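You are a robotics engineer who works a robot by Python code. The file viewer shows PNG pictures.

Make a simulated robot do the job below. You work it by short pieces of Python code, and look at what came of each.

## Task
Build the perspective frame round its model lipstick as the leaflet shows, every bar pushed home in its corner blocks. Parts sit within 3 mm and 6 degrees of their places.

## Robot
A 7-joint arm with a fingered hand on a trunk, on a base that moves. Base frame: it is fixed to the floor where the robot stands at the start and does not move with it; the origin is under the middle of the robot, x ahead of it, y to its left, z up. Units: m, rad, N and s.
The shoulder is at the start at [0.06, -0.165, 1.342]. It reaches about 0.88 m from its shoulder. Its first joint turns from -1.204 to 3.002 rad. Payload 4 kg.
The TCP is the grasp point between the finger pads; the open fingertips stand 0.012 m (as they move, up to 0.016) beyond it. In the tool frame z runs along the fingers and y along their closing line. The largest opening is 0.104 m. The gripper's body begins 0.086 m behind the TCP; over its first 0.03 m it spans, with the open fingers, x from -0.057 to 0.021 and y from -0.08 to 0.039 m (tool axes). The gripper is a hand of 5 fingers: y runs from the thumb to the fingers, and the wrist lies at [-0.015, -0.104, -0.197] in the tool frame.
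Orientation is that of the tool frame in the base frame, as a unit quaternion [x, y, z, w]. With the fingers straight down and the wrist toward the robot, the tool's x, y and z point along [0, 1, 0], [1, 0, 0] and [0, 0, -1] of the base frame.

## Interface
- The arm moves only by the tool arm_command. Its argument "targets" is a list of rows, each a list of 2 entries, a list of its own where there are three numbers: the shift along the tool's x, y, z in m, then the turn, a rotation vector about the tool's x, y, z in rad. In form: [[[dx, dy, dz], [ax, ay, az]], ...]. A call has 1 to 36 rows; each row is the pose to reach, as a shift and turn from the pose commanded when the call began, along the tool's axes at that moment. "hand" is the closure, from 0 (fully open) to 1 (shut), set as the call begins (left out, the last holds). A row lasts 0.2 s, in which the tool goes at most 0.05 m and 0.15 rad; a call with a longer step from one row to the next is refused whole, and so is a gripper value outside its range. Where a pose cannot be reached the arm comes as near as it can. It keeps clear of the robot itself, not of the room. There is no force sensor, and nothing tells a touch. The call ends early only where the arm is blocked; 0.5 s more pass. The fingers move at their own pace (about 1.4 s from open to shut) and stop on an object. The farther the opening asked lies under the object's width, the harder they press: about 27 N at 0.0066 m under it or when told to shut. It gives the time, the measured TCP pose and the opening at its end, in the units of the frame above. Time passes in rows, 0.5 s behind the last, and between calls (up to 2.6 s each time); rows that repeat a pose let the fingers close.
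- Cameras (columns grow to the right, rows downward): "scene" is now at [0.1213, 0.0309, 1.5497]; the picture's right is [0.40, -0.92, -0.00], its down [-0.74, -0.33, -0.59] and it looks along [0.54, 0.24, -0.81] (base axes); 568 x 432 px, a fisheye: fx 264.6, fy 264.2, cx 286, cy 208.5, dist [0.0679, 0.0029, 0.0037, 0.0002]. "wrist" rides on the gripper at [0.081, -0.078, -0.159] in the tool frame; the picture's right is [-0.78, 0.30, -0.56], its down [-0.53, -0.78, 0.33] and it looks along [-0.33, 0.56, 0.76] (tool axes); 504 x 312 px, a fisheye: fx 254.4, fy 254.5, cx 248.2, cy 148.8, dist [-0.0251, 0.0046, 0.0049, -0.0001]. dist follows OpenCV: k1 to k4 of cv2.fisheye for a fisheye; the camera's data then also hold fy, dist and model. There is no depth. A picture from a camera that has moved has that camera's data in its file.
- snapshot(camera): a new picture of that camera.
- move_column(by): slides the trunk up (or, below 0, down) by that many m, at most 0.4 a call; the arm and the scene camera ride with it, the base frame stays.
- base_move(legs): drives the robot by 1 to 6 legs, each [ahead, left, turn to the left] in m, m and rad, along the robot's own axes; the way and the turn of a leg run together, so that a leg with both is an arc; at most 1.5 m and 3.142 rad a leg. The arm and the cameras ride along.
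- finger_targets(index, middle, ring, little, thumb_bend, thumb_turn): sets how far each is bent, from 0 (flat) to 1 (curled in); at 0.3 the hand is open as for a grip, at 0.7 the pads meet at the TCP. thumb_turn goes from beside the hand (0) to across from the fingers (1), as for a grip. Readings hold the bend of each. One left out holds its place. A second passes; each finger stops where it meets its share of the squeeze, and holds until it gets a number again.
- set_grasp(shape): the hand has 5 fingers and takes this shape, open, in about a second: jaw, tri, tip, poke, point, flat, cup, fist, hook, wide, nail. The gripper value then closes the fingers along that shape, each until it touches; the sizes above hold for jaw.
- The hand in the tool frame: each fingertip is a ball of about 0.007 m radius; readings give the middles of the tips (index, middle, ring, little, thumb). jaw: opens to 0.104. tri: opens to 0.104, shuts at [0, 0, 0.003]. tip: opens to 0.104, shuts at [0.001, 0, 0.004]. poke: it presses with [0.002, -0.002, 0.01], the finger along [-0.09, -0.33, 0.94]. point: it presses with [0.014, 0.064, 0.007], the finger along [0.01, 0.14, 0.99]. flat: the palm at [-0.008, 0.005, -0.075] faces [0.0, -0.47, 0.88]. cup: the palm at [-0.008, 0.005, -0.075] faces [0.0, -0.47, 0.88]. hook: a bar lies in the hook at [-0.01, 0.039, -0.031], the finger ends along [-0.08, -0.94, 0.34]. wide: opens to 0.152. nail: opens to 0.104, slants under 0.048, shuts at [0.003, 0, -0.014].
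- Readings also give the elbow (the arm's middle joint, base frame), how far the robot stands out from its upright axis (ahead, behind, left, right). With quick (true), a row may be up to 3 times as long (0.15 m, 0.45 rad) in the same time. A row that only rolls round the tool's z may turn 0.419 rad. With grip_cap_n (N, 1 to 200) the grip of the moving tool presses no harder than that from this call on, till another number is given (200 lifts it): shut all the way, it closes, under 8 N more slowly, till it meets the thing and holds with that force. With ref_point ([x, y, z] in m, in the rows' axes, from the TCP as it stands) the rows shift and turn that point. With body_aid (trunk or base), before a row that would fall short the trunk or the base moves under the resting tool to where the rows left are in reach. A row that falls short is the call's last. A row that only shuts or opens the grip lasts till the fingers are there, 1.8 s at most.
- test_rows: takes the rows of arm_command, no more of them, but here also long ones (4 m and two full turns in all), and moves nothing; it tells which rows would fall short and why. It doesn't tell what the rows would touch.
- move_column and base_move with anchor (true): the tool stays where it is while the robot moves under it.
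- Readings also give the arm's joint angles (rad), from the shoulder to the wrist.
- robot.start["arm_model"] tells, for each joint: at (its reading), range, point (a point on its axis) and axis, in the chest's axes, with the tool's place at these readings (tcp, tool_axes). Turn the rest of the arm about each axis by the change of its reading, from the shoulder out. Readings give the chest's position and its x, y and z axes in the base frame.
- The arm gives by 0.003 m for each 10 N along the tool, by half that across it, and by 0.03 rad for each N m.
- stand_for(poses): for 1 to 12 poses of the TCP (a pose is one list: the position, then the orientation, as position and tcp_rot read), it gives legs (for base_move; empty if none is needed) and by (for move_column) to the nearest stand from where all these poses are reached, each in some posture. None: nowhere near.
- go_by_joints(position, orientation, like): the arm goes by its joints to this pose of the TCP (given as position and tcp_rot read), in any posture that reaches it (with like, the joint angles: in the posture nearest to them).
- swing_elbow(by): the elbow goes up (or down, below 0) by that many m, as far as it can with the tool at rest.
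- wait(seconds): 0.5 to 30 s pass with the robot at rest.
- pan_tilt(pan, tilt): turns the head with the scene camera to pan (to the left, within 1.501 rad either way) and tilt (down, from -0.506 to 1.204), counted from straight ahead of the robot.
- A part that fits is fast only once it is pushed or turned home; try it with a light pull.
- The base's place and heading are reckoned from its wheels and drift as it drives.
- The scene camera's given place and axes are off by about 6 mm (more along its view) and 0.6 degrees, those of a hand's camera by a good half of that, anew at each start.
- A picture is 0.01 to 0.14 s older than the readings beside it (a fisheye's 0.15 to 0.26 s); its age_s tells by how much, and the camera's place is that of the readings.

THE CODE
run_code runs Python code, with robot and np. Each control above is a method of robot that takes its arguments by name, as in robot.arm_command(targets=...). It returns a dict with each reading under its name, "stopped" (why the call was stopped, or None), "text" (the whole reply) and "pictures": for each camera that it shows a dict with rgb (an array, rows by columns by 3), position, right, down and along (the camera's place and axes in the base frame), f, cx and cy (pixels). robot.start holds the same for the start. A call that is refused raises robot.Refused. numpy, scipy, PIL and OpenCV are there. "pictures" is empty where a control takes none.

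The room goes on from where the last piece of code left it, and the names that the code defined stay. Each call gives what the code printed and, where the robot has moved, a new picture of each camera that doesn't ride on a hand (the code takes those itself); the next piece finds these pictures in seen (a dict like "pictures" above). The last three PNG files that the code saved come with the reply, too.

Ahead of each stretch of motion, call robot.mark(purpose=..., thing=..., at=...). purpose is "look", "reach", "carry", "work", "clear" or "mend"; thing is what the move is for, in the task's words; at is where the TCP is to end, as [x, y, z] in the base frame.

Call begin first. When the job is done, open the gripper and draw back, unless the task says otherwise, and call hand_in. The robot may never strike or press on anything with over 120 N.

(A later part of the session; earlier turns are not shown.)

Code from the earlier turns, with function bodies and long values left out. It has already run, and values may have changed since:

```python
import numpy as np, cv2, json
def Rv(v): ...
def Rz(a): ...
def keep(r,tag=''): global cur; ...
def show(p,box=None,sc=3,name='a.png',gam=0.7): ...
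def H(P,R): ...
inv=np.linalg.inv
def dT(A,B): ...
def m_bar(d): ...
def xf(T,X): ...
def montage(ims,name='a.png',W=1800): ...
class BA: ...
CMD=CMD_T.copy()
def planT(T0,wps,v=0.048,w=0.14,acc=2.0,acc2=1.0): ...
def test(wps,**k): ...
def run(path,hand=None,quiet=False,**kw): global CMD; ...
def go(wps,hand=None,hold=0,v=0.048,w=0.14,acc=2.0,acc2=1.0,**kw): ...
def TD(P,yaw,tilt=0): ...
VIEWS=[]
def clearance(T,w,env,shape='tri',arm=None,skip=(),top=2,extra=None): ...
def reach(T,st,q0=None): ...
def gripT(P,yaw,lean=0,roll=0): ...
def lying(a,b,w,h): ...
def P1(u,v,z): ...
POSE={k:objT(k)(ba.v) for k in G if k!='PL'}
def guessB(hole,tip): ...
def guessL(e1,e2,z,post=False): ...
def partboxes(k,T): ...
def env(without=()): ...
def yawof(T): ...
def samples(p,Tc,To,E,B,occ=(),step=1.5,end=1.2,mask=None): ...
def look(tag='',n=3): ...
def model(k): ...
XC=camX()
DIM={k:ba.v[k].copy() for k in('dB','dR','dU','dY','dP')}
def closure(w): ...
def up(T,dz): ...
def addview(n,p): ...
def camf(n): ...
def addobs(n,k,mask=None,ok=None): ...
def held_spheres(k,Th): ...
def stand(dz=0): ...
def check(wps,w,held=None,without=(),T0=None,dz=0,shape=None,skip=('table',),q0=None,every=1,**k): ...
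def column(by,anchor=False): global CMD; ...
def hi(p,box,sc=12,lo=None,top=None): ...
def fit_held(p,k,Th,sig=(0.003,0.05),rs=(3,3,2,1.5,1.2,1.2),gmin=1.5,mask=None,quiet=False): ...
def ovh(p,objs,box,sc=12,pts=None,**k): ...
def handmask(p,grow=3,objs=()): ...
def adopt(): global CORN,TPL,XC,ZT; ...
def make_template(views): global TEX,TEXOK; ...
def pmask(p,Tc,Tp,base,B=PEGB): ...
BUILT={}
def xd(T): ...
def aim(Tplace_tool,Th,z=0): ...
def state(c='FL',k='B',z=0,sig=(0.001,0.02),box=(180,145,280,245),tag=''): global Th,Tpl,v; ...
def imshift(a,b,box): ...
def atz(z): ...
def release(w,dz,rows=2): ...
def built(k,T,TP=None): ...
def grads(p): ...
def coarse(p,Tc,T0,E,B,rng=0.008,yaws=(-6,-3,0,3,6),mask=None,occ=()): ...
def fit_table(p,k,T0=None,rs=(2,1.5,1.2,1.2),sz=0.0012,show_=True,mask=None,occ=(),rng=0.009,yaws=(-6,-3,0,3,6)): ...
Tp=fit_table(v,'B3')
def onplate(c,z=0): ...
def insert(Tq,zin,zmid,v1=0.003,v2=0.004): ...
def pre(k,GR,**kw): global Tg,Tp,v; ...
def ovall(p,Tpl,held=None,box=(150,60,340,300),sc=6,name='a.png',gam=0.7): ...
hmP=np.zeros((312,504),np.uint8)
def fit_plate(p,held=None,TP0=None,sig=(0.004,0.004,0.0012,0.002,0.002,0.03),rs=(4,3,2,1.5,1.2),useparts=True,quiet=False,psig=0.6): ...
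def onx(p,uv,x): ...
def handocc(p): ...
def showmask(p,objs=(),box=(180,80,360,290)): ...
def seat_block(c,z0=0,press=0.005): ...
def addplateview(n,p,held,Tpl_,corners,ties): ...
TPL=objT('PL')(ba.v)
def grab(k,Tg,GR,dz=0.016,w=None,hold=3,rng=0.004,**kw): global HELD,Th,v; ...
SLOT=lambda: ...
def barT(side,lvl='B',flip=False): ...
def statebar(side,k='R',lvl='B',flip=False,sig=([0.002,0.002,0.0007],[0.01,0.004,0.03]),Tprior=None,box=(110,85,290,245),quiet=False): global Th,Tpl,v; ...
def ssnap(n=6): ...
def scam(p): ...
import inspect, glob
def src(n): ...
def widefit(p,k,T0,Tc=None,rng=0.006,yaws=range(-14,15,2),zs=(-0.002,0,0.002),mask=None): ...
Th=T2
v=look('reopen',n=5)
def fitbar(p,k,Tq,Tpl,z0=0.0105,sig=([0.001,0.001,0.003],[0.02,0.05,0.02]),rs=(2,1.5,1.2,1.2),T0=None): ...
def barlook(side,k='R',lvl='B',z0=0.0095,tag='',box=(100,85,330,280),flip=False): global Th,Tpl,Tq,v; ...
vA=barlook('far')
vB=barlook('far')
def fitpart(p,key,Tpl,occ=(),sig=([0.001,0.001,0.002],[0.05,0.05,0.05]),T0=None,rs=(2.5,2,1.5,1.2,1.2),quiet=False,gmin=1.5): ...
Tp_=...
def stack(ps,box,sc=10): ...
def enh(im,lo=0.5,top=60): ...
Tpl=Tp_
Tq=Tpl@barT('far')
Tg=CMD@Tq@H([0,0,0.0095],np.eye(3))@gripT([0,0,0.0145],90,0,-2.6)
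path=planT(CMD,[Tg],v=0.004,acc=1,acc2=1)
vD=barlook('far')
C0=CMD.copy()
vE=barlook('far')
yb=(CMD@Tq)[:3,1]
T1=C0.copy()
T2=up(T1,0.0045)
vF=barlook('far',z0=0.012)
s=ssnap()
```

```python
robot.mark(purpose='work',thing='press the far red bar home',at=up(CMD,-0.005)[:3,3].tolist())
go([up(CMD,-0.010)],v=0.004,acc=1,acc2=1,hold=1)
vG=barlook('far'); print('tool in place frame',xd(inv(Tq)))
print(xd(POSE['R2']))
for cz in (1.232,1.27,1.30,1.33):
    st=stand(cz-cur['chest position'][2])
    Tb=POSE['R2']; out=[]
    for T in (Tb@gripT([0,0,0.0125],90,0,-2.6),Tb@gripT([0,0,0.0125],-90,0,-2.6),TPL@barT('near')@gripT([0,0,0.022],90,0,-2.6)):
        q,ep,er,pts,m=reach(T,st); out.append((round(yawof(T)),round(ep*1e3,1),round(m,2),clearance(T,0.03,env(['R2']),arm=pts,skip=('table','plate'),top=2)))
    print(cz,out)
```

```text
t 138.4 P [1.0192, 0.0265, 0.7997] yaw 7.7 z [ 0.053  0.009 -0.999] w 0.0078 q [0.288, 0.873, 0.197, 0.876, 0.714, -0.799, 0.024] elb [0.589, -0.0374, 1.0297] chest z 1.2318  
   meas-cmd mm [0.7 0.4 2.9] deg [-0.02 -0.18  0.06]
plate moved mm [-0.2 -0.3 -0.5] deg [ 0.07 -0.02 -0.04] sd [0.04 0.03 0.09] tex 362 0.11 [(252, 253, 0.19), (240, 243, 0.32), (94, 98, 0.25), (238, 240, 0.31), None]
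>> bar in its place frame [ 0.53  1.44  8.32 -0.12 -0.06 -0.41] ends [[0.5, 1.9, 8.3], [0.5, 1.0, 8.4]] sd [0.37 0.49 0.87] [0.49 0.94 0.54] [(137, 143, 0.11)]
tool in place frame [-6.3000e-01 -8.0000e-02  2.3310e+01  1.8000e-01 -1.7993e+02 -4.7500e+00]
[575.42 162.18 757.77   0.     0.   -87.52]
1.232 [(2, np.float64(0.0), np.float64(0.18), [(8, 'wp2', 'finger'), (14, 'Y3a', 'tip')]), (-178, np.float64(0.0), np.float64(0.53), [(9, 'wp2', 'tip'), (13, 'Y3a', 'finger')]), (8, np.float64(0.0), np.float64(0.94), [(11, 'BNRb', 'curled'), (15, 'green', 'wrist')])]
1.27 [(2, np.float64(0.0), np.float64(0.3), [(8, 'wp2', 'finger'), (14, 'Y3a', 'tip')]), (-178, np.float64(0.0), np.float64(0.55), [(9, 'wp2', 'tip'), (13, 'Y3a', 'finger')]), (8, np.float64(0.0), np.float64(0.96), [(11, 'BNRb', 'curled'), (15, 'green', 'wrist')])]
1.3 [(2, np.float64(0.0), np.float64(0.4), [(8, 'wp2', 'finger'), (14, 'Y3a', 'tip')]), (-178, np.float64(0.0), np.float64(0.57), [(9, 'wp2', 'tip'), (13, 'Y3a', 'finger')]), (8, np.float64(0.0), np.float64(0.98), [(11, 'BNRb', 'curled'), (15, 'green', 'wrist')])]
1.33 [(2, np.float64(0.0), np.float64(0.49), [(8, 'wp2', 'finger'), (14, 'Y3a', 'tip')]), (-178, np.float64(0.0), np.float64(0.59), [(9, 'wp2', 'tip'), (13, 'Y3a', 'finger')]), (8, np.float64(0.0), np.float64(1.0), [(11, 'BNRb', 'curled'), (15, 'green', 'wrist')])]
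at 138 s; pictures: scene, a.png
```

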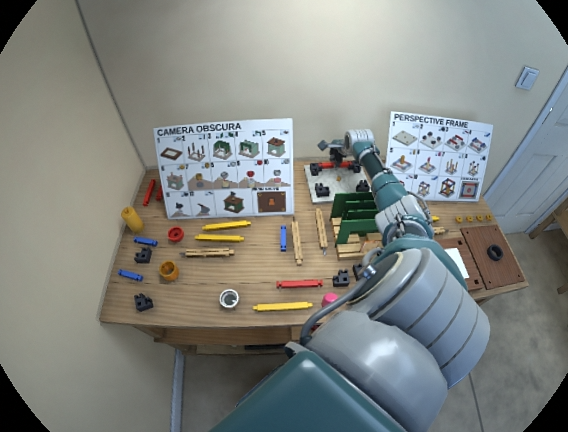

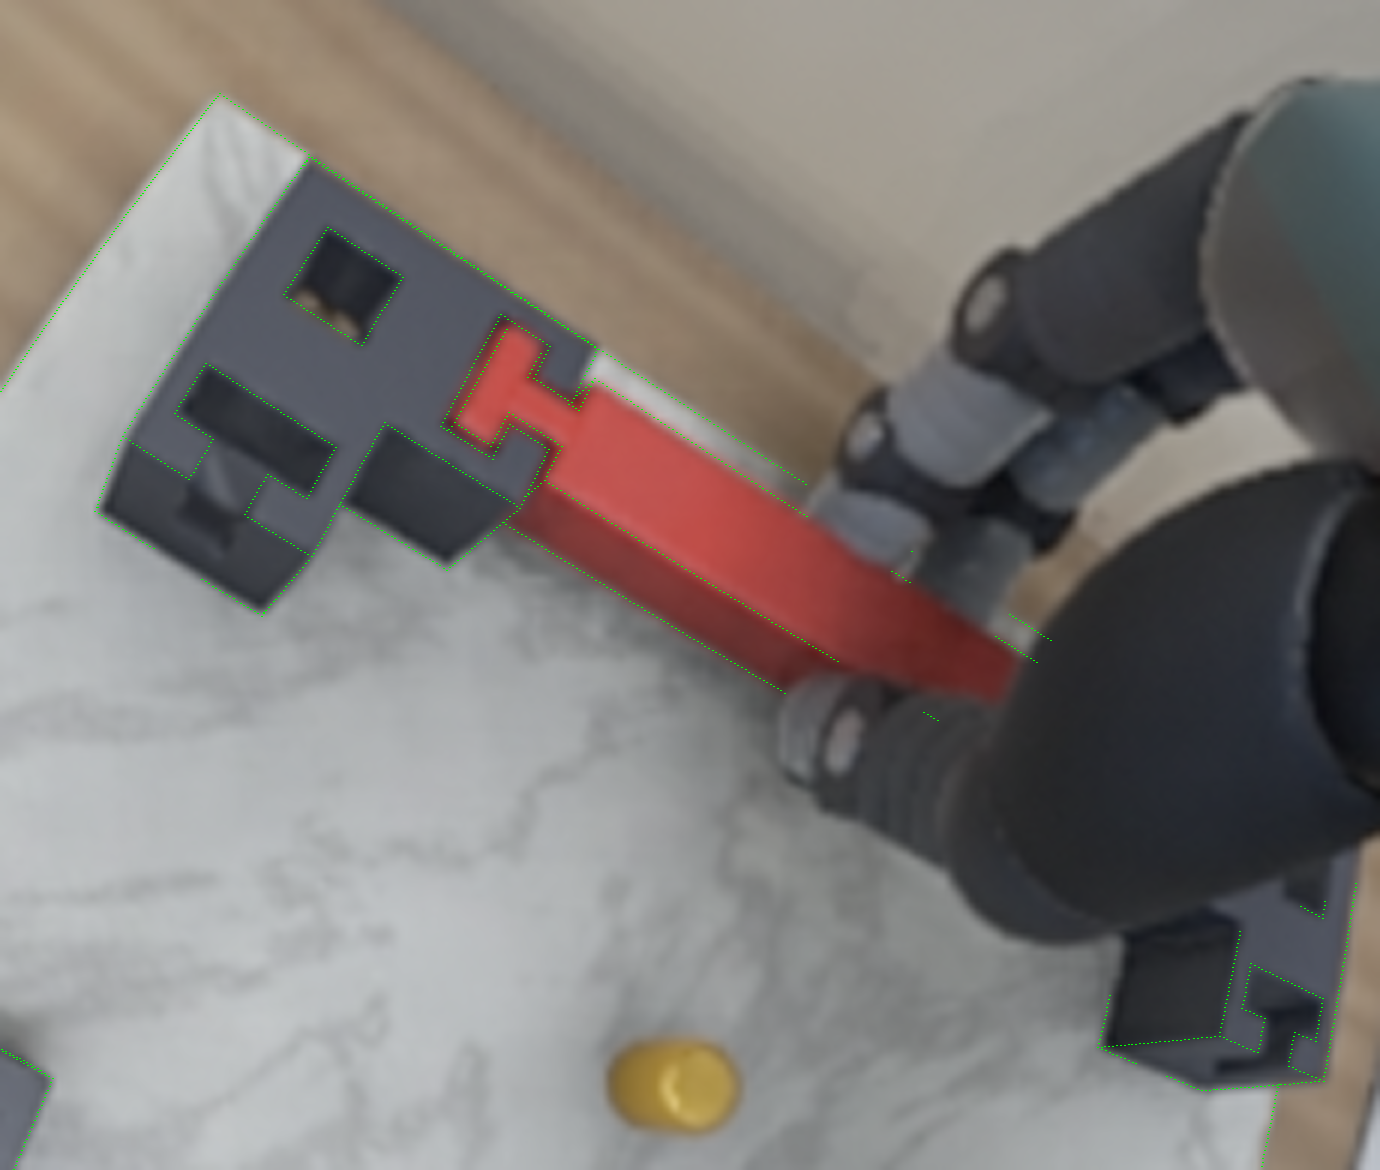

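```python
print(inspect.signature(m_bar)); E,B=m_bar(DIM['dR']); print(B*1000)
vs=[VIEWS[40],VIEWS[41],vA,vB,vD,vE,vG]
data=[]
for p in vs:
    Tq0=inv(p['T'])@TPL@barT('far')@H([0,0,0.0095],np.eye(3))
    if p is VIEWS[40]: Tq0=inv(p['T'])@TPL@barT('far')@H([0.002,0.001,0.025],Rz(8.75))
    Tp_=fit_plate(p,('R',Tq0),useparts=False,quiet=True)
    T0=Tp_@barT('far')@(H([0.002,0.001,0.025],Rz(8.75)) if p is VIEWS[40] else H([0,0.001,0.009],np.eye(3)))
    Tb_=fitbar(p,'R',Tp_@barT('far'),Tp_,T0=T0)
    A=fitpart(p,'BFL',Tp_,[(Tb_,model('R')[1])],sig=([0.001,0.001,0.0001],[0.002,0.002,0.05]),quiet=True); Bb=fitpart(p,'BFR',Tp_,[(Tb_,model('R')[1])],sig=([0.001,0.001,0.0001],[0.002,0.002,0.05]),quiet=True)
    data.append((p,Tp_,Tb_,A,Bb))
b=BA(); b.add('d',DIM['dR'],[0.001,0.3,0.3,0.3,0.3,0.3,0.7]); b.add('zs',[0.0095],[0.002])
for i,(p,Tp_,Tb_,A,Bb) in enumerate(data):
    a=xf(A,np.array([[0,SLOT(),0]]))[0]; c=xf(Bb,np.array([[SLOT(),0,0]]))[0]; x=(c-a)/np.linalg.norm(c-a); z=Tp_[:3,2]-x*(x@Tp_[:3,2]); Tq_=H((a+c)/2,np.stack([x,np.cross(z,x),z],1))
    if i==0:
        b.add('o0',[0.002,0.001,0,0,0,np.radians(8.75)],[0.003,0.003,0.0002,0.03,0.004,0.05]); f=lambda v,Tq_=Tq_:Tq_@H(v['o0'][:3]+[0,0,0.0254],Rv(v['o0'][3:]))
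    else:
        b.add('o%d'%i,np.zeros(6),[0.0006,0.0005,0.0001,0.004,0.002,0.006]); f=lambda v,Tq_=Tq_,i=i:Tq_@H(v['o%d'%i][:3]+[0,0,v['zs'][0]],Rv(v['o%d'%i][3:]))
    b.edge(p,['d','zs','o%d'%i],lambda v:XC,f,lambda v:m_bar(v['d']),mask=hmP,gmin=1.5,occ=lambda v,A=A,Bb=Bb:[(A,model('B')[1]),(Bb,model('B')[1])])
b.solve((2,1.5,1.2,1.2))
print(b.v['d'].round(2),b.sd('d').round(2),b.v['zs']*1000,b.sd('zs')*1000,b.stats())
for i in range(len(data)): print((b.v['o%d'%i][:3]*1000).round(2),np.degrees(b.v['o%d'%i][3:]).round(2))
```

```text
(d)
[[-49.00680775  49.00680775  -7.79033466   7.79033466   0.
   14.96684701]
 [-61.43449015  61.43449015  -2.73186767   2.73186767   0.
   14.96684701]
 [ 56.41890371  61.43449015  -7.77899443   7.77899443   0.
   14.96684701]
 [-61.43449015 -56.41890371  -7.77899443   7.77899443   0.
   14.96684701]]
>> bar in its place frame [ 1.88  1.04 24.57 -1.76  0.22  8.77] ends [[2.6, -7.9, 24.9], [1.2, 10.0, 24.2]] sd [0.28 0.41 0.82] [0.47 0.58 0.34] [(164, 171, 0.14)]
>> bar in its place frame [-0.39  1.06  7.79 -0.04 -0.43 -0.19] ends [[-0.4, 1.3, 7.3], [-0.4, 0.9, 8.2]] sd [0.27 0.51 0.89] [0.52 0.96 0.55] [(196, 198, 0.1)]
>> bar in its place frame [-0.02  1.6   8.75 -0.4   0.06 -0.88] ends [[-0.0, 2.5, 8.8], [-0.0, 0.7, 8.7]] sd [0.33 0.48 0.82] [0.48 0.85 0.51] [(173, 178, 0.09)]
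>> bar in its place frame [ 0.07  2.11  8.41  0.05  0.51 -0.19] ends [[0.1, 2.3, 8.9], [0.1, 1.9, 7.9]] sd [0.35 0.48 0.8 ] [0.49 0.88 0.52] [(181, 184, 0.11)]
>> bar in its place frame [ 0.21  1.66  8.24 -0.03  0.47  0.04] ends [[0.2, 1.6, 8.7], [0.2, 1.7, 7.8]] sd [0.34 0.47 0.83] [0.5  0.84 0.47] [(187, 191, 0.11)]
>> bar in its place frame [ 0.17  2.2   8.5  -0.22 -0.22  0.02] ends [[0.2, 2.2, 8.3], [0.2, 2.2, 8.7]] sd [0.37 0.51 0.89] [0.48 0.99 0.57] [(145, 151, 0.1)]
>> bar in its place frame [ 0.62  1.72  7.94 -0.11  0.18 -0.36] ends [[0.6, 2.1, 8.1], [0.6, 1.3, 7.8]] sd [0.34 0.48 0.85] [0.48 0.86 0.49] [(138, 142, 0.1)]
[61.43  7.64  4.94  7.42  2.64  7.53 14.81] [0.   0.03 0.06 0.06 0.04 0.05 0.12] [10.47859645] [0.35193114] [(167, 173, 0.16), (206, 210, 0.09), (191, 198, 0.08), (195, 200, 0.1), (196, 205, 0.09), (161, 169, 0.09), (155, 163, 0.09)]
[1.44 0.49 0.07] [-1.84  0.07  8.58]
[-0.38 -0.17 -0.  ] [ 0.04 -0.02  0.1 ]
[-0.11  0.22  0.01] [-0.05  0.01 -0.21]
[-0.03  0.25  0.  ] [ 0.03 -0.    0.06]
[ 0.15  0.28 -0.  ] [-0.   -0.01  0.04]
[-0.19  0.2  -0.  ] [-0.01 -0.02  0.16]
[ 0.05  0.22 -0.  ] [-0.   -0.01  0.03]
at 138 s; pictures: none, as the robot has not moved
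```

```python
DIM['dR']=b.v['d'].copy(); DIM['dU']=np.r_[DIM['dU'][0],DIM['dR'][1:]]; ZS=0.0105
p,Tp_,Tb_,A,Bb=data[-1]
built('BFL',inv(Tp_)@A); built('BFR',inv(Tp_)@Bb); built('RBfar',barT('far')@H([0,0,ZS],np.eye(3))); HELD=None
for k in BUILT: print(k,xd(BUILT[k]))
GR=gripT([0,0,0.0125],90,0,-2.6)
Tg=POSE['R2']@GR; Tpre=up(Tg,0.03)
T0=up(CMD,0.008+0.08)
wps=[TD([0.93,0.06,0.945],6),TD([0.72,0.13,0.935],3),up(Tpre,0.04),(Tpre,0.025)]
check(wps,0.034,T0=T0,dz=0.08)
for side,yaw,lean in (('right',90,0),('right',-90,0),('left',90,0),('left',-90,0),('left',90,15),('left',-90,15),('left',90,-15),('left',-90,-15)):
    T=TPL@barT(side)@gripT([0,0,0.023],yaw,lean,-2.6)
    for cz in (1.26,1.31):
        q,ep,er,pts,m=reach(T,stand(cz-cur['chest position'][2])); print(side,round(yawof(T)),lean,cz,round(ep*1e3,1),round(m,2),q.round(2),clearance(T,0.026,env(['R2']),arm=pts,skip=('table','plate'),top=3))
```

```text
BFL [ 6.0770e+01  7.9940e+01  1.0000e-01  3.0000e-02  9.0000e-02 -1.7921e+02]
BFR [ 60.57 -80.62  -0.     0.    -0.    90.39]
BNL [-6.006e+01  8.035e+01  9.000e-02  0.000e+00  0.000e+00 -9.003e+01]
BNR [-59.74 -80.38   0.     0.     0.     0.69]
RBfar [ 6.074e+01 -3.500e-01  1.054e+01  4.000e-02  2.000e-02 -9.031e+01]
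0:28 back/finger | 1:45 back/finger | 2:75 back/finger | 3:102 CO/finger | 4:75 green/tip | 5:48 green/tip | 6:48 green/tip | 7:51 green/tip | 8:53 green/curled | 9:43 green/curled | 10:49 green/curled | 11:71 wp2/tip | 12:50 R2a/tip | 13:32 R2a/tip | 14:22 R2a/tip | 15:19 R2a/tip | joint margin 0.19 [-0.7   0.23  0.02  2.18 -0.4  -1.05  1.05]
right -83 0 1.26 0.0 0.44 [ 0.71  0.63  0.69  0.48 -0.78 -1.29  1.52] [(11, 'BNRa', 'curled'), (12, 'BNRb', 'curled'), (16, 'BFRb', 'tip')]
right -83 0 1.31 15.4 0.32 [ 0.67  0.65  0.59  0.35 -0.67 -1.2   1.63] [(11, 'BNRa', 'curled'), (12, 'BNRb', 'curled'), (16, 'BFRb', 'tip')]
right 97 0 1.26 84.1 0.37 [ 0.42  1.07 -0.02  0.4   1.63 -1.52 -2.  ] [(-43, 'PF', 'wrist'), (-2, 'PFprop', 'wrist'), (12, 'BFRa', 'curled')]
right 97 0 1.31 103.1 0.37 [ 0.36  1.02  0.    0.4   1.64 -1.46 -2.04] [(-43, 'PF', 'wrist'), (-2, 'PFprop', 'wrist'), (12, 'BFRa', 'curled')]
left -83 0 1.26 0.0 0.53 [ 0.79  0.36  0.66  0.62 -0.94 -1.47  1.64] [(-41, 'CO', 'wrist'), (8, 'COprop', 'wrist'), (12, 'BNLa', 'curled')]
left -83 0 1.31 1.3 0.09 [ 0.94  0.47  0.68  0.12 -1.06 -1.26  1.9 ] [(-41, 'CO', 'wrist'), (8, 'COprop', 'wrist'), (12, 'BNLa', 'curled')]
left 97 0 1.26 29.6 0.37 [ 0.65  0.88 -0.04  0.4   1.41 -1.44 -1.85] [(12, 'BFLa', 'curled'), (12, 'BFLb', 'curled'), (16, 'BNLb', 'tip')]
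left 97 0 1.31 49.9 0.37 [ 0.57  0.84 -0.04  0.4   1.44 -1.37 -1.89] [(12, 'BFLa', 'curled'), (12, 'BFLb', 'curled'), (16, 'BNLb', 'tip')]
left -82 15 1.26 24.9 0.37 [ 0.92  0.41  0.76  0.4  -1.07 -1.56  1.53] [(-38, 'CO', 'wrist'), (1, 'back', 'camera'), (2, 'COprop', 'wrist')]
left -82 15 1.31 43.1 0.37 [ 0.85  0.39  0.81  0.4  -1.06 -1.48  1.57] [(-38, 'CO', 'wrist'), (1, 'back', 'camera'), (2, 'COprop', 'wrist')]
left 98 15 1.26 0.0 0.49 [ 0.49  0.87  0.08  0.52  1.47 -1.28 -1.99] [(15, 'BFLa', 'tip'), (17, 'BNLb', 'tip'), (24, 'BFLb', 'curled')]
left 98 15 1.31 11.1 0.25 [ 0.59  0.82  0.06  0.28  1.45 -1.22 -2.17] [(15, 'BFLa', 'tip'), (17, 'BNLb', 'tip'), (24, 'BFLb', 'curled')]
left -84 -15 1.26 0.0 0.61 [ 0.62  0.2   0.75  0.98 -0.98 -1.33  1.68] [(-13, 'CO', 'wrist'), (-1, 'BNLa', 'curled'), (0, 'BNLb', 'curled')]
left -84 -15 1.31 0.0 0.65 [ 0.62  0.25  0.72  0.78 -0.97 -1.23  1.83] [(-13, 'CO', 'wrist'), (-1, 'BNLa', 'curled'), (0, 'BNLb', 'curled')]
left 96 -15 1.26 71.1 0.37 [ 0.69  0.88 -0.12  0.4   1.39 -1.62 -1.67] [(0, 'BFLa', 'curled'), (0, 'BFLb', 'curled'), (12, 'RBfara', 'curled')]
left 96 -15 1.31 86.3 0.37 [ 0.62  0.84 -0.09  0.4   1.4  -1.53 -1.71] [(0, 'BFLa', 'curled'), (0, 'BFLb', 'curled'), (12, 'RBfara', 'curled')]
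at 138 s; pictures: none, as the robot has not moved
```

```python
robot.mark(purpose='clear',thing='far red bar',at=up(CMD,0.088)[:3,3].tolist())
release(0.034,0.006)
column(0.08)
robot.mark(purpose='reach',thing='second red bar',at=Tg[:3,3].tolist())
if test(wps): go(wps,hold=1)
Tg=pre('R',GR,T0=POSE['R2'])
```

```text
t 139.5 P [1.0152, 0.0245, 0.8012] yaw 7.7 z [ 0.049  0.008 -0.999] w 0.0316 q [0.269, 0.876, 0.204, 0.901, 0.71, -0.812, 0.038] elb [0.5877, -0.0361, 1.0345] chest z 1.2305  
   meas-cmd mm [-3.3 -1.6 -1.6] deg [-0.12  0.05  0.06]
t 141.0 P [1.0176, 0.025, 0.8811] yaw 7.8 z [ 0.049  0.008 -0.999] w 0.0343 q [0.265, 0.887, 0.187, 0.904, 0.723, -0.806, 0.051] elb [0.5853, -0.0448, 1.1145] chest z 1.3112  
   meas-cmd mm [-0.9 -1.1 -1.7] deg [-0.12  0.05  0.15] chest dz 0.0807 [0.54, 0.24, 0.24, 0.747]
16 rows: ok
t 145.1 P [0.5739, 0.162, 0.7995] yaw 2.6 z [ 0.044  0.002 -0.999] w 0.0343 q [-0.698, 0.206, 0.031, 2.171, -0.4, -1.04, 1.018] elb [0.252, -0.0989, 1.0442] chest z 1.3121  
   meas-cmd mm [-1.5 -0.2 -0.8] deg [0.02 0.09 0.12]
R moved [-0.3  0.3  0.5  0.  -0.   0. ] sd [0.46 0.14 0.9 ] [(194, 196, 0.12)]
to go [  1.1   0.7 -28.2  -0.   -0.1  -0. ]
at 145 s; pictures: scene, a.png, b.png
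```

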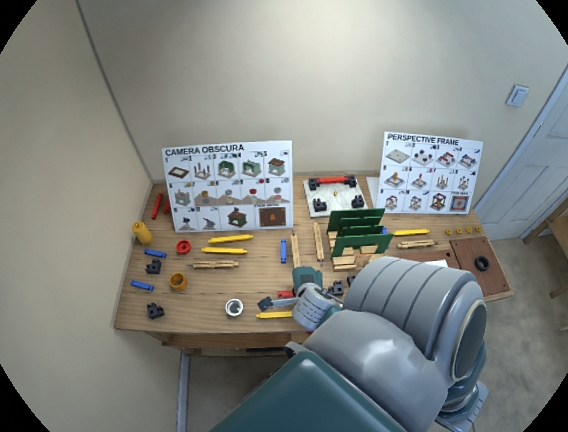

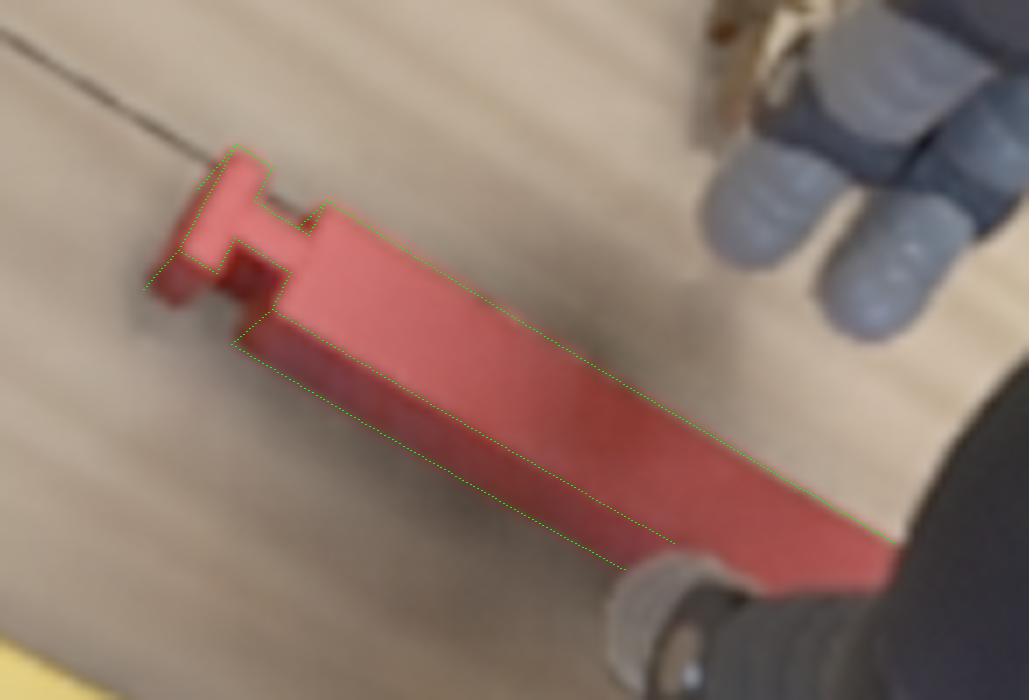

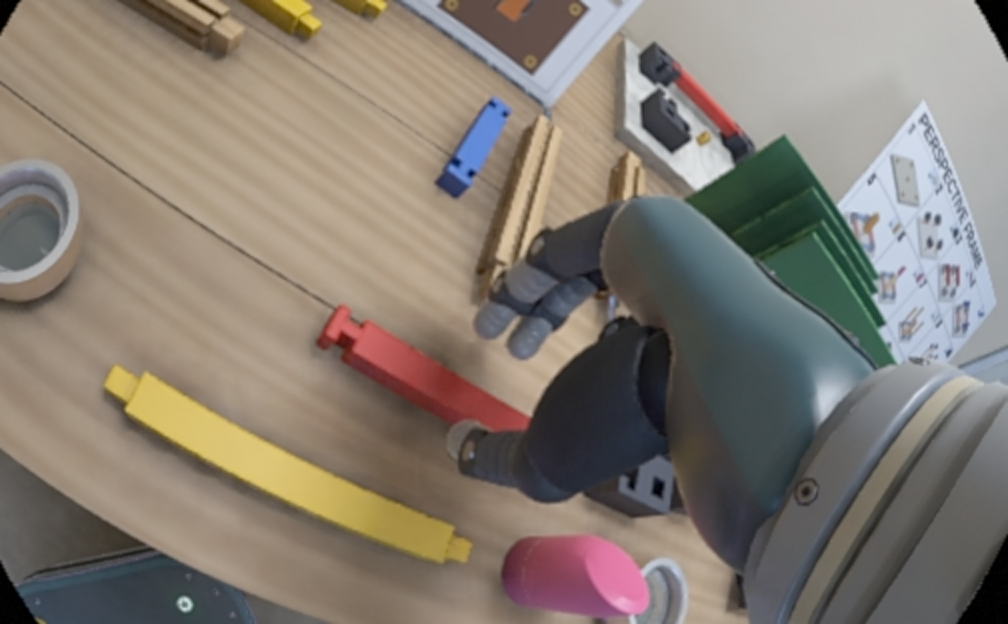

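```python
def grab(k,Tg,GR,dz=0.016,w=None,hold=3,rng=0.004,hand=1.0,vv=0.012,**kw):
    global v,Th,HELD
    wp=[(up(Tg,dz),vv),(Tg,vv)]
    if not test(wp): raise Exception('reach')
    go(wp,acc=1,acc2=1,hand=None if w is None else closure(w))
    run([CMD]*hold,hand=hand,**kw); print(cur['fingertips'])
    v=look('grip '+k,n=5); Th=fit_table(v,k,T0=v['T']@inv(GR),rng=rng,yaws=(-4,-2,0,2,4),sz=0.0008); print('grip vs plan',xd(Th@GR)); HELD=k; POSE.pop(k); return Th
GR=gripT([0,-0.0005,0.0135],90,0,-2.6); Tg=CMD@Tp@GR
vpre=v
grab('R2',Tg,GR,dz=0.014,hand=closure(0.011),hold=2)
```

```text
6 rows: ok
t 146.2 P [0.5752, 0.1621, 0.7725] yaw 2.4 z [ 0.044  0.002 -0.999] w 0.0344 q [-0.674, 0.201, 0.019, 2.08, -0.428, -0.979, 1.052] elb [0.2546, -0.0903, 1.0411] chest z 1.3123  
   meas-cmd mm [-0.8 -0.8 -0.6] deg [ 0.05  0.2  -0.03]
t 147.7 P [0.5761, 0.1622, 0.773] yaw 2.5 z [ 0.047 -0.    -0.999] w 0.0159 q [-0.674, 0.199, 0.019, 2.077, -0.429, -0.976, 1.054] elb [0.2546, -0.0903, 1.0411] chest z 1.3122  
   meas-cmd mm [ 0.1 -0.7 -0.1] deg [-0.11  0.04  0.05]
[[0.0075, 0.0151, 0.0035], [-0.0094, 0.0145, 0.0029], [-0.0249, -0.0054, -0.0633], [-0.0376, -0.0055, -0.0693], [0.0009, -0.0105, 0.0014]]
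R2 moved [ 2.5 -0.2  0.6  0.   0.  -1. ] sd [0.41 0.12 0.63] [(170, 179, 0.17)]
grip vs plan [-0.31  2.53 -0.45  0.01 -0.    1.03]
at 148 s; pictures: scene, a.png
```

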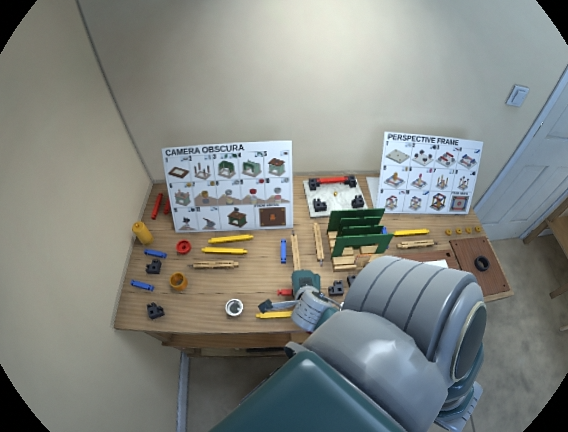

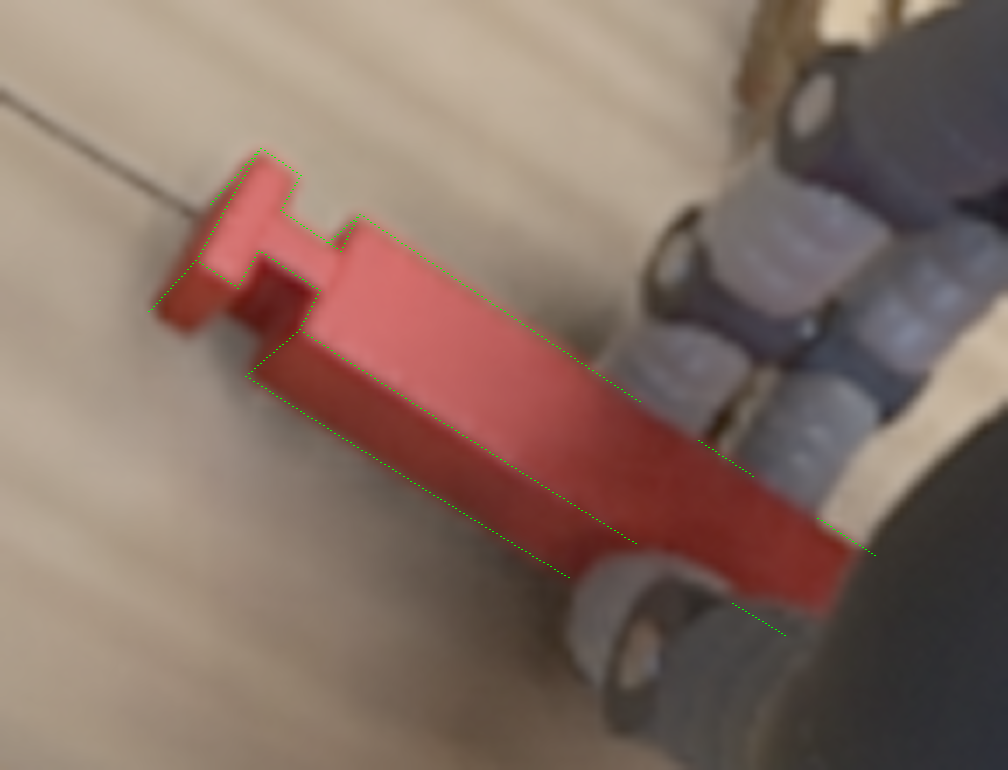

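```python
def placeT(side,k,lvl='B',z=0.031,flip=False,TP=None): return (TPL if TP is None else TP)@barT(side,lvl,flip)@H([0,0,z],np.eye(3))@inv(Th)
Thov=placeT('near','R',z=0.031); print(xd(Thov),yawof(Thov))
wps=[(up(CMD,0.035),0.03),TD([0.66,0.14,0.925],3),TD([0.83,0.05,0.94],6),up(Thov,0.10),(up(Thov,0.06),0.03)]
check(wps,0.015,held=('R',Th)); check([Thov],0.015,held=('R',Th),T0=up(Thov,0.06),dz=-0.06,v=0.015)
robot.mark(purpose='carry',thing='second red bar to the near corner blocks',at=up(Thov,-0.02)[:3,3].tolist())
if test(wps):
    go(wps); column(-0.06); e=statebar('near',sig=([0.002,0.002,0.001],[0.03,0.02,0.03]),box=(100,85,330,280)); print(cur['fingertips'])
```

```text
[896.08   9.59 820.04 116.24 135.16   3.08] 8.608470303211371
0:15 wp2/finger | 1:25 wp2/tip | 2:37 B6b/held | 3:63 wp2/held | 4:54 green/curled | 5:29 green/held | 6:23 green/held | 7:27 green/held | 8:30 green/held | 9:35 green/tip | 10:48 green/tip | 11:58 green/tip | 12:57 green/tip | 13:53 green/thumb | 14:51 green/thumb | joint margin 0.17 [-0.31  0.78  0.52  1.48  0.65 -0.91  0.27]
0:51 green/thumb | 1:47 green/thumb | 2:42 BNLa/held | 3:27 BNLa/held | 4:14 BNLa/held | 5:6 BNRb/held | 6:5 BNLa/held | joint margin 0.56 [-0.43  0.93  0.41  1.48  0.71 -0.79  0.46]
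15 rows: ok
t 151.2 P [0.8955, 0.0104, 0.8804] yaw 8.4 z [ 0.045  0.006 -0.999] w 0.016 q [-0.349, 0.819, 0.489, 1.506, 0.66, -0.883, 0.333] elb [0.4835, -0.1336, 1.0953] chest z 1.3125  
   meas-cmd mm [-0.6  0.8  0.4] deg [-0.03  0.01 -0.17]
t 152.5 P [0.8942, 0.0118, 0.8204] yaw 8.4 z [ 0.045  0.009 -0.999] w 0.0161 q [-0.354, 0.827, 0.483, 1.504, 0.663, -0.878, 0.344] elb [0.4844, -0.1325, 1.0376] chest z 1.2526  
   meas-cmd mm [-1.9  2.2  0.4] deg [ 0.13  0.02 -0.17] chest dz -0.0599 [0.436, 0.24, 0.24, 0.672]
R in hand moved mm [ 0.1 -0.  -0.9] deg [-0.44 -0.04  0.19] sd [0.19 0.39 0.68] [0.5  0.53 0.34] [(163, 173, 0.1)]
plate moved mm [-0.3  0.4  1.2] deg [0.01 0.05 0.09] sd [0.12 0.04 0.14] tex 189 0.08 [(270, 270, 0.26), (171, 179, 0.25), (2, 6, 0.24), (214, 216, 0.12), (16, 16, 0.23), (140, 140, 0.4)]
>> bar in its place frame [-0.91 -1.14 29.06 -0.42  0.03 -0.08] ends [[-0.9, -1.1, 29.1], [-0.9, -1.2, 29.0]]
[[0.0073, 0.0144, 0.0022], [-0.0097, 0.0141, 0.0029], [-0.0257, -0.0054, -0.066], [-0.037, -0.006, -0.0703], [0.0, -0.0109, 0.001]]
at 153 s; pictures: scene, a.png
```

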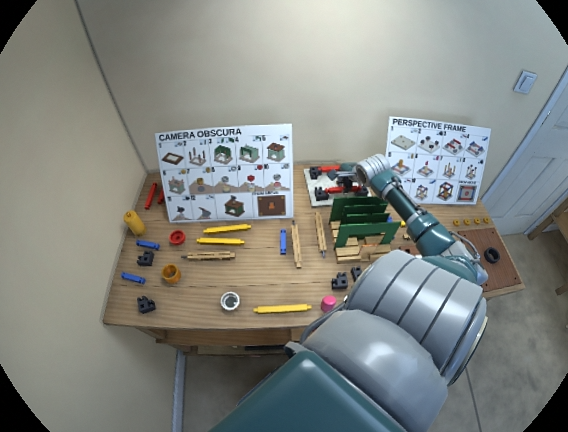

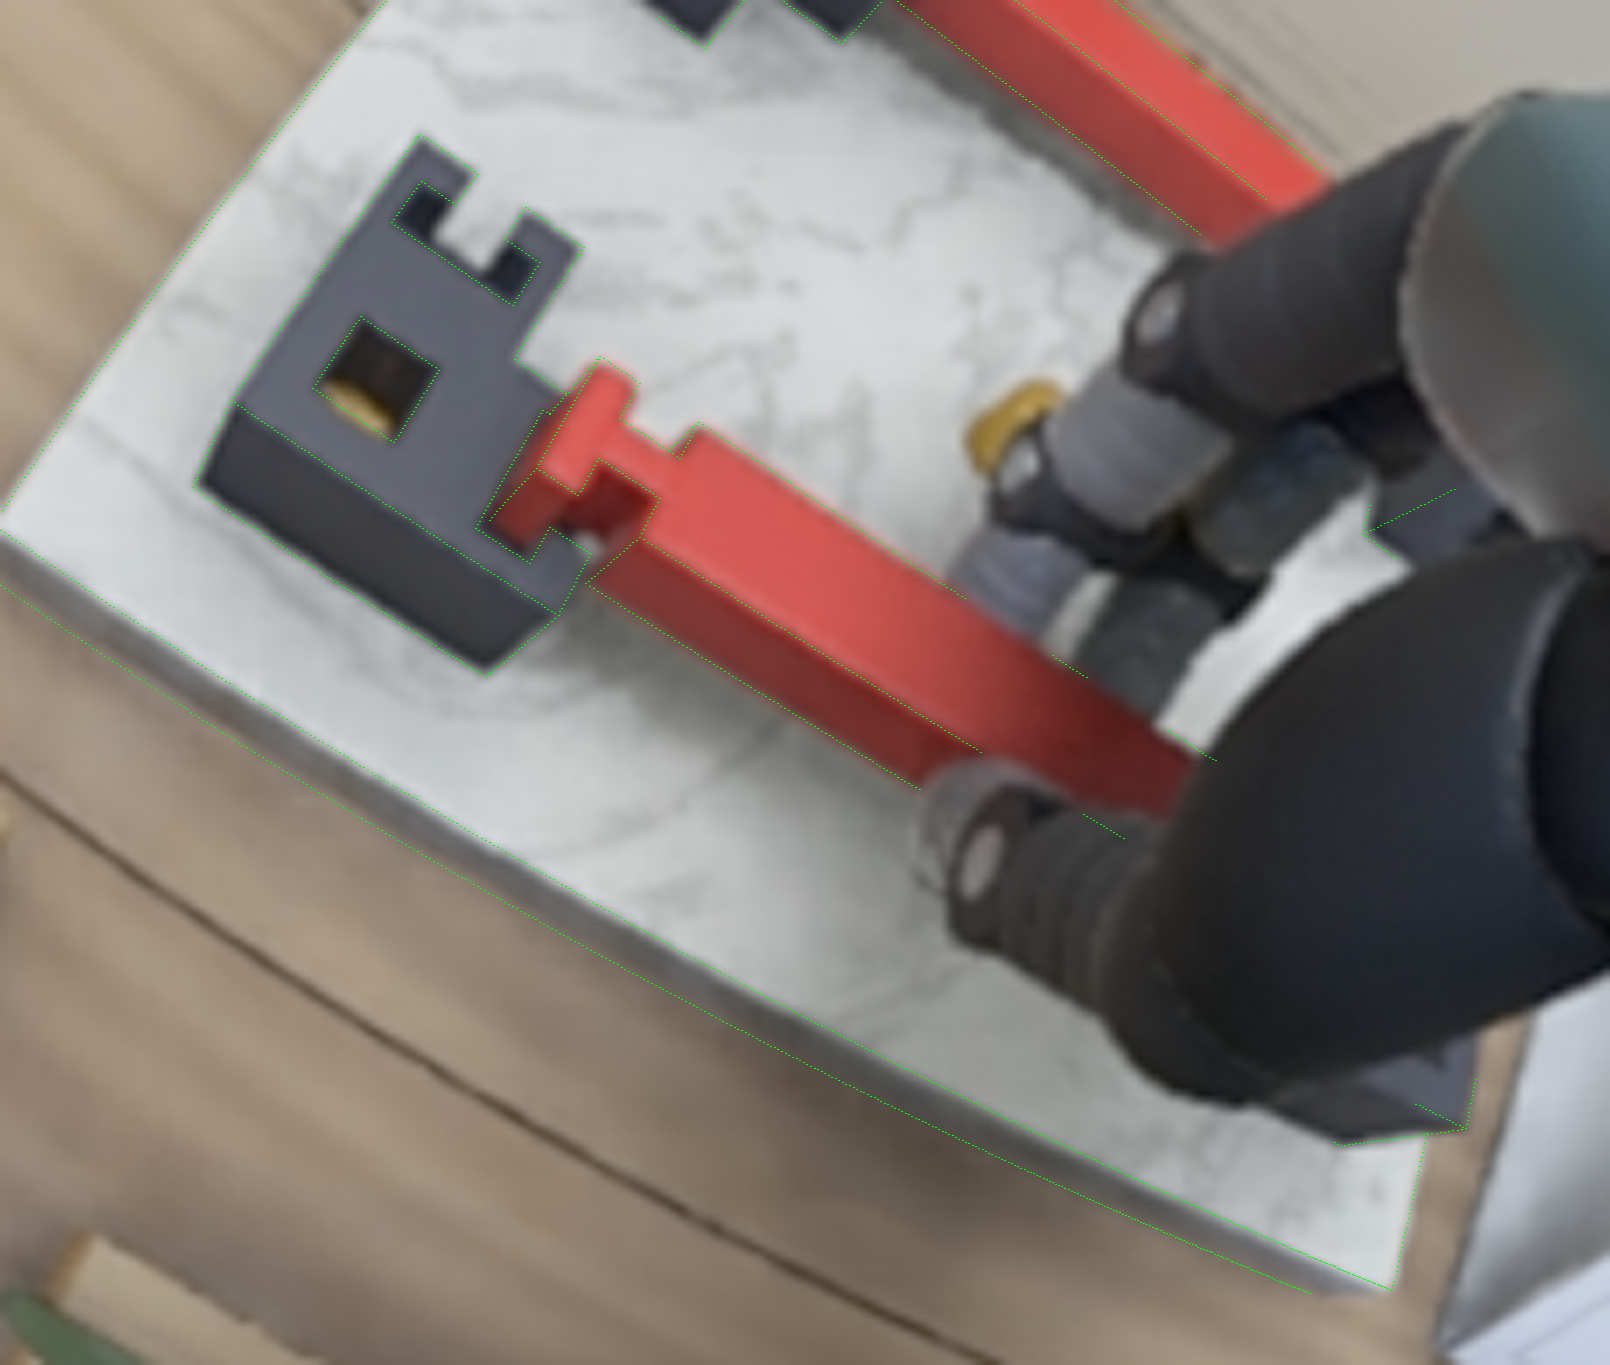

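```python
SB=([0.001,0.001,0.0006],[0.01,0.006,0.01])
go([aim(Tpl@barT('near'),Th,0.0268)],v=0.003,w=0.02,acc=0.5,acc2=0.5,hold=1)
e=statebar('near',sig=SB,box=(100,85,330,280)); print(cur['fingertips'])
```

```text
t 153.9 P [0.8954, 0.0082, 0.8176] yaw 8.4 z [ 0.053  0.01  -0.999] w 0.0162 q [-0.356, 0.82, 0.483, 1.499, 0.658, -0.862, 0.339] elb [0.4783, -0.1301, 1.0363] chest z 1.2526  
   meas-cmd mm [-1.8 -0.6 -0.2] deg [ 0.14 -0.04 -0.25]
R in hand moved mm [ 0.3  0.1 -0.1] deg [ 0.12 -0.02  0.56] sd [0.14 0.29 0.47] [0.38 0.29 0.22] [(161, 171, 0.08)]
plate moved mm [-1.1 -0.9  0.4] deg [0.07 0.03 0.06] sd [0.12 0.04 0.14] tex 184 0.07 [(272, 272, 0.29), (170, 179, 0.23), (2, 5, 0.21), (225, 227, 0.13), (18, 18, 0.19), (142, 143, 0.38)]
>> bar in its place frame [ 0.41 -0.23 26.87  0.16 -0.03  0.53] ends [[0.4, -0.8, 26.8], [0.4, 0.3, 26.9]]
[[0.0073, 0.0144, 0.0022], [-0.0097, 0.0141, 0.0029], [-0.0257, -0.0054, -0.066], [-0.037, -0.006, -0.0703], [0.0004, -0.011, 0.0009]]
at 154 s; pictures: scene, a.png
```

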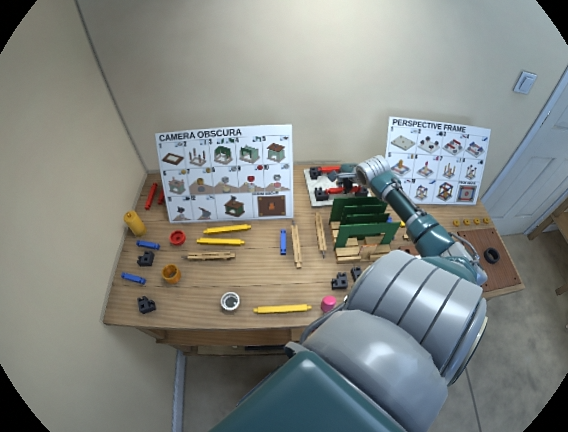

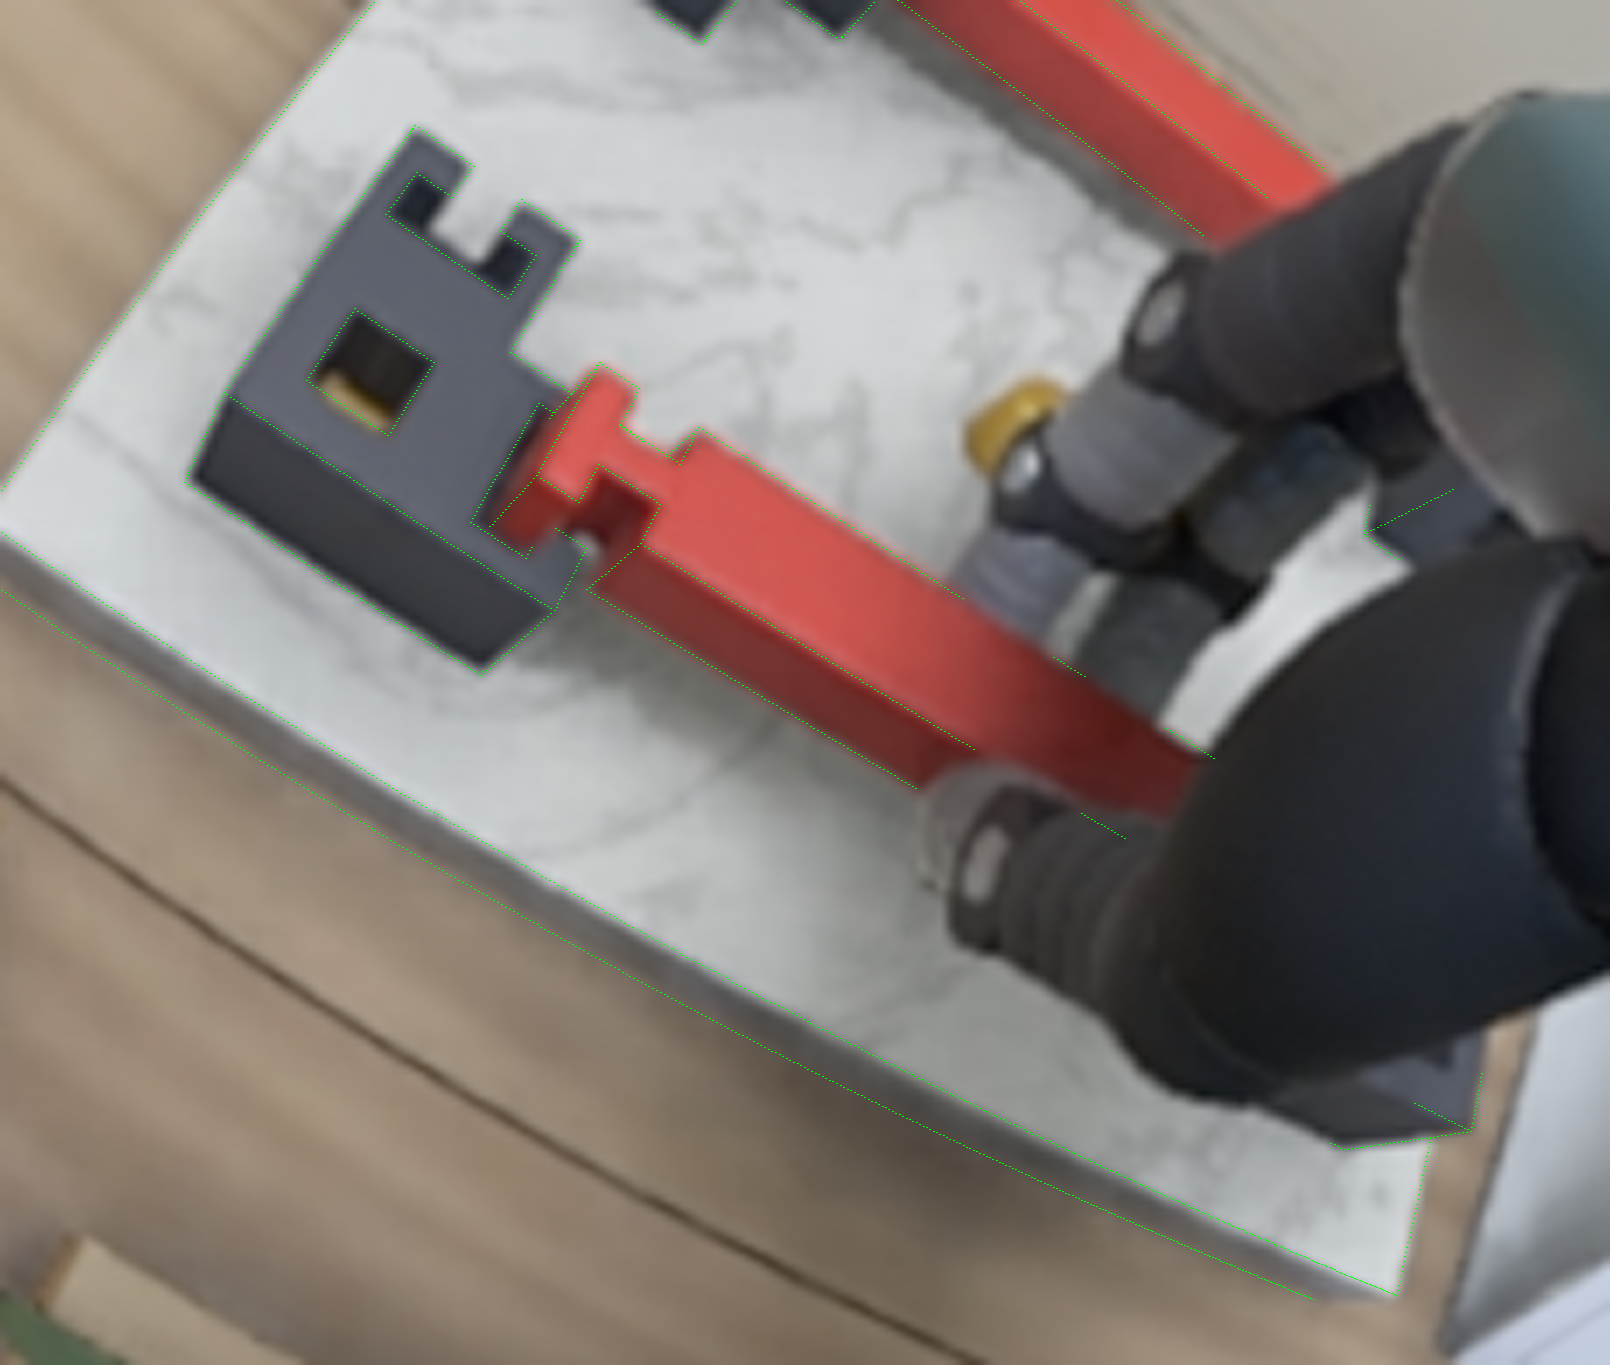

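```python
robot.mark(purpose='work',thing='push the near red bar home',at=aim(Tpl@barT('near'),Th,ZS)[:3,3].tolist())
insert(Tpl@barT('near')@H([0.0001,0,0],np.eye(3)),0.0258,0.0205,v1=0.002,v2=0.003)
e=statebar('near',sig=SB,box=(100,85,330,280)); print(cur['fingertips'])
```

```text
t 155.0 P [0.8959, 0.0105, 0.8115] yaw 8.0 z [ 0.049  0.008 -0.999] w 0.0162 q [-0.344, 0.812, 0.473, 1.485, 0.646, -0.855, 0.346] elb [0.4824, -0.1312, 1.0312] chest z 1.2526  
   meas-cmd mm [-1.6  1.3  0.1] deg [ 0.04  0.03 -0.21]
R in hand moved mm [ 0.1 -0.   0. ] deg [ 0.35  0.26 -0.26] sd [0.15 0.29 0.47] [0.38 0.3  0.22] [(161, 168, 0.09)]
plate moved mm [ 0.8 -0.4 -0.9] deg [-0.02  0.12  0.09] sd [0.12 0.04 0.14] tex 198 0.09 [(263, 263, 0.15), (170, 179, 0.21), (3, 3, 0.33), (197, 219, 0.45), (19, 19, 0.28), (145, 147, 0.36)]
>> bar in its place frame [ 0.13 -1.13 21.98  0.37  0.28 -0.29] ends [[0.1, -0.8, 22.3], [0.1, -1.4, 21.7]]
[[0.0073, 0.0144, 0.0022], [-0.0094, 0.014, 0.0022], [-0.0257, -0.0054, -0.066], [-0.037, -0.006, -0.0703], [0.0004, -0.011, 0.0009]]
at 155 s; pictures: scene, a.png
```

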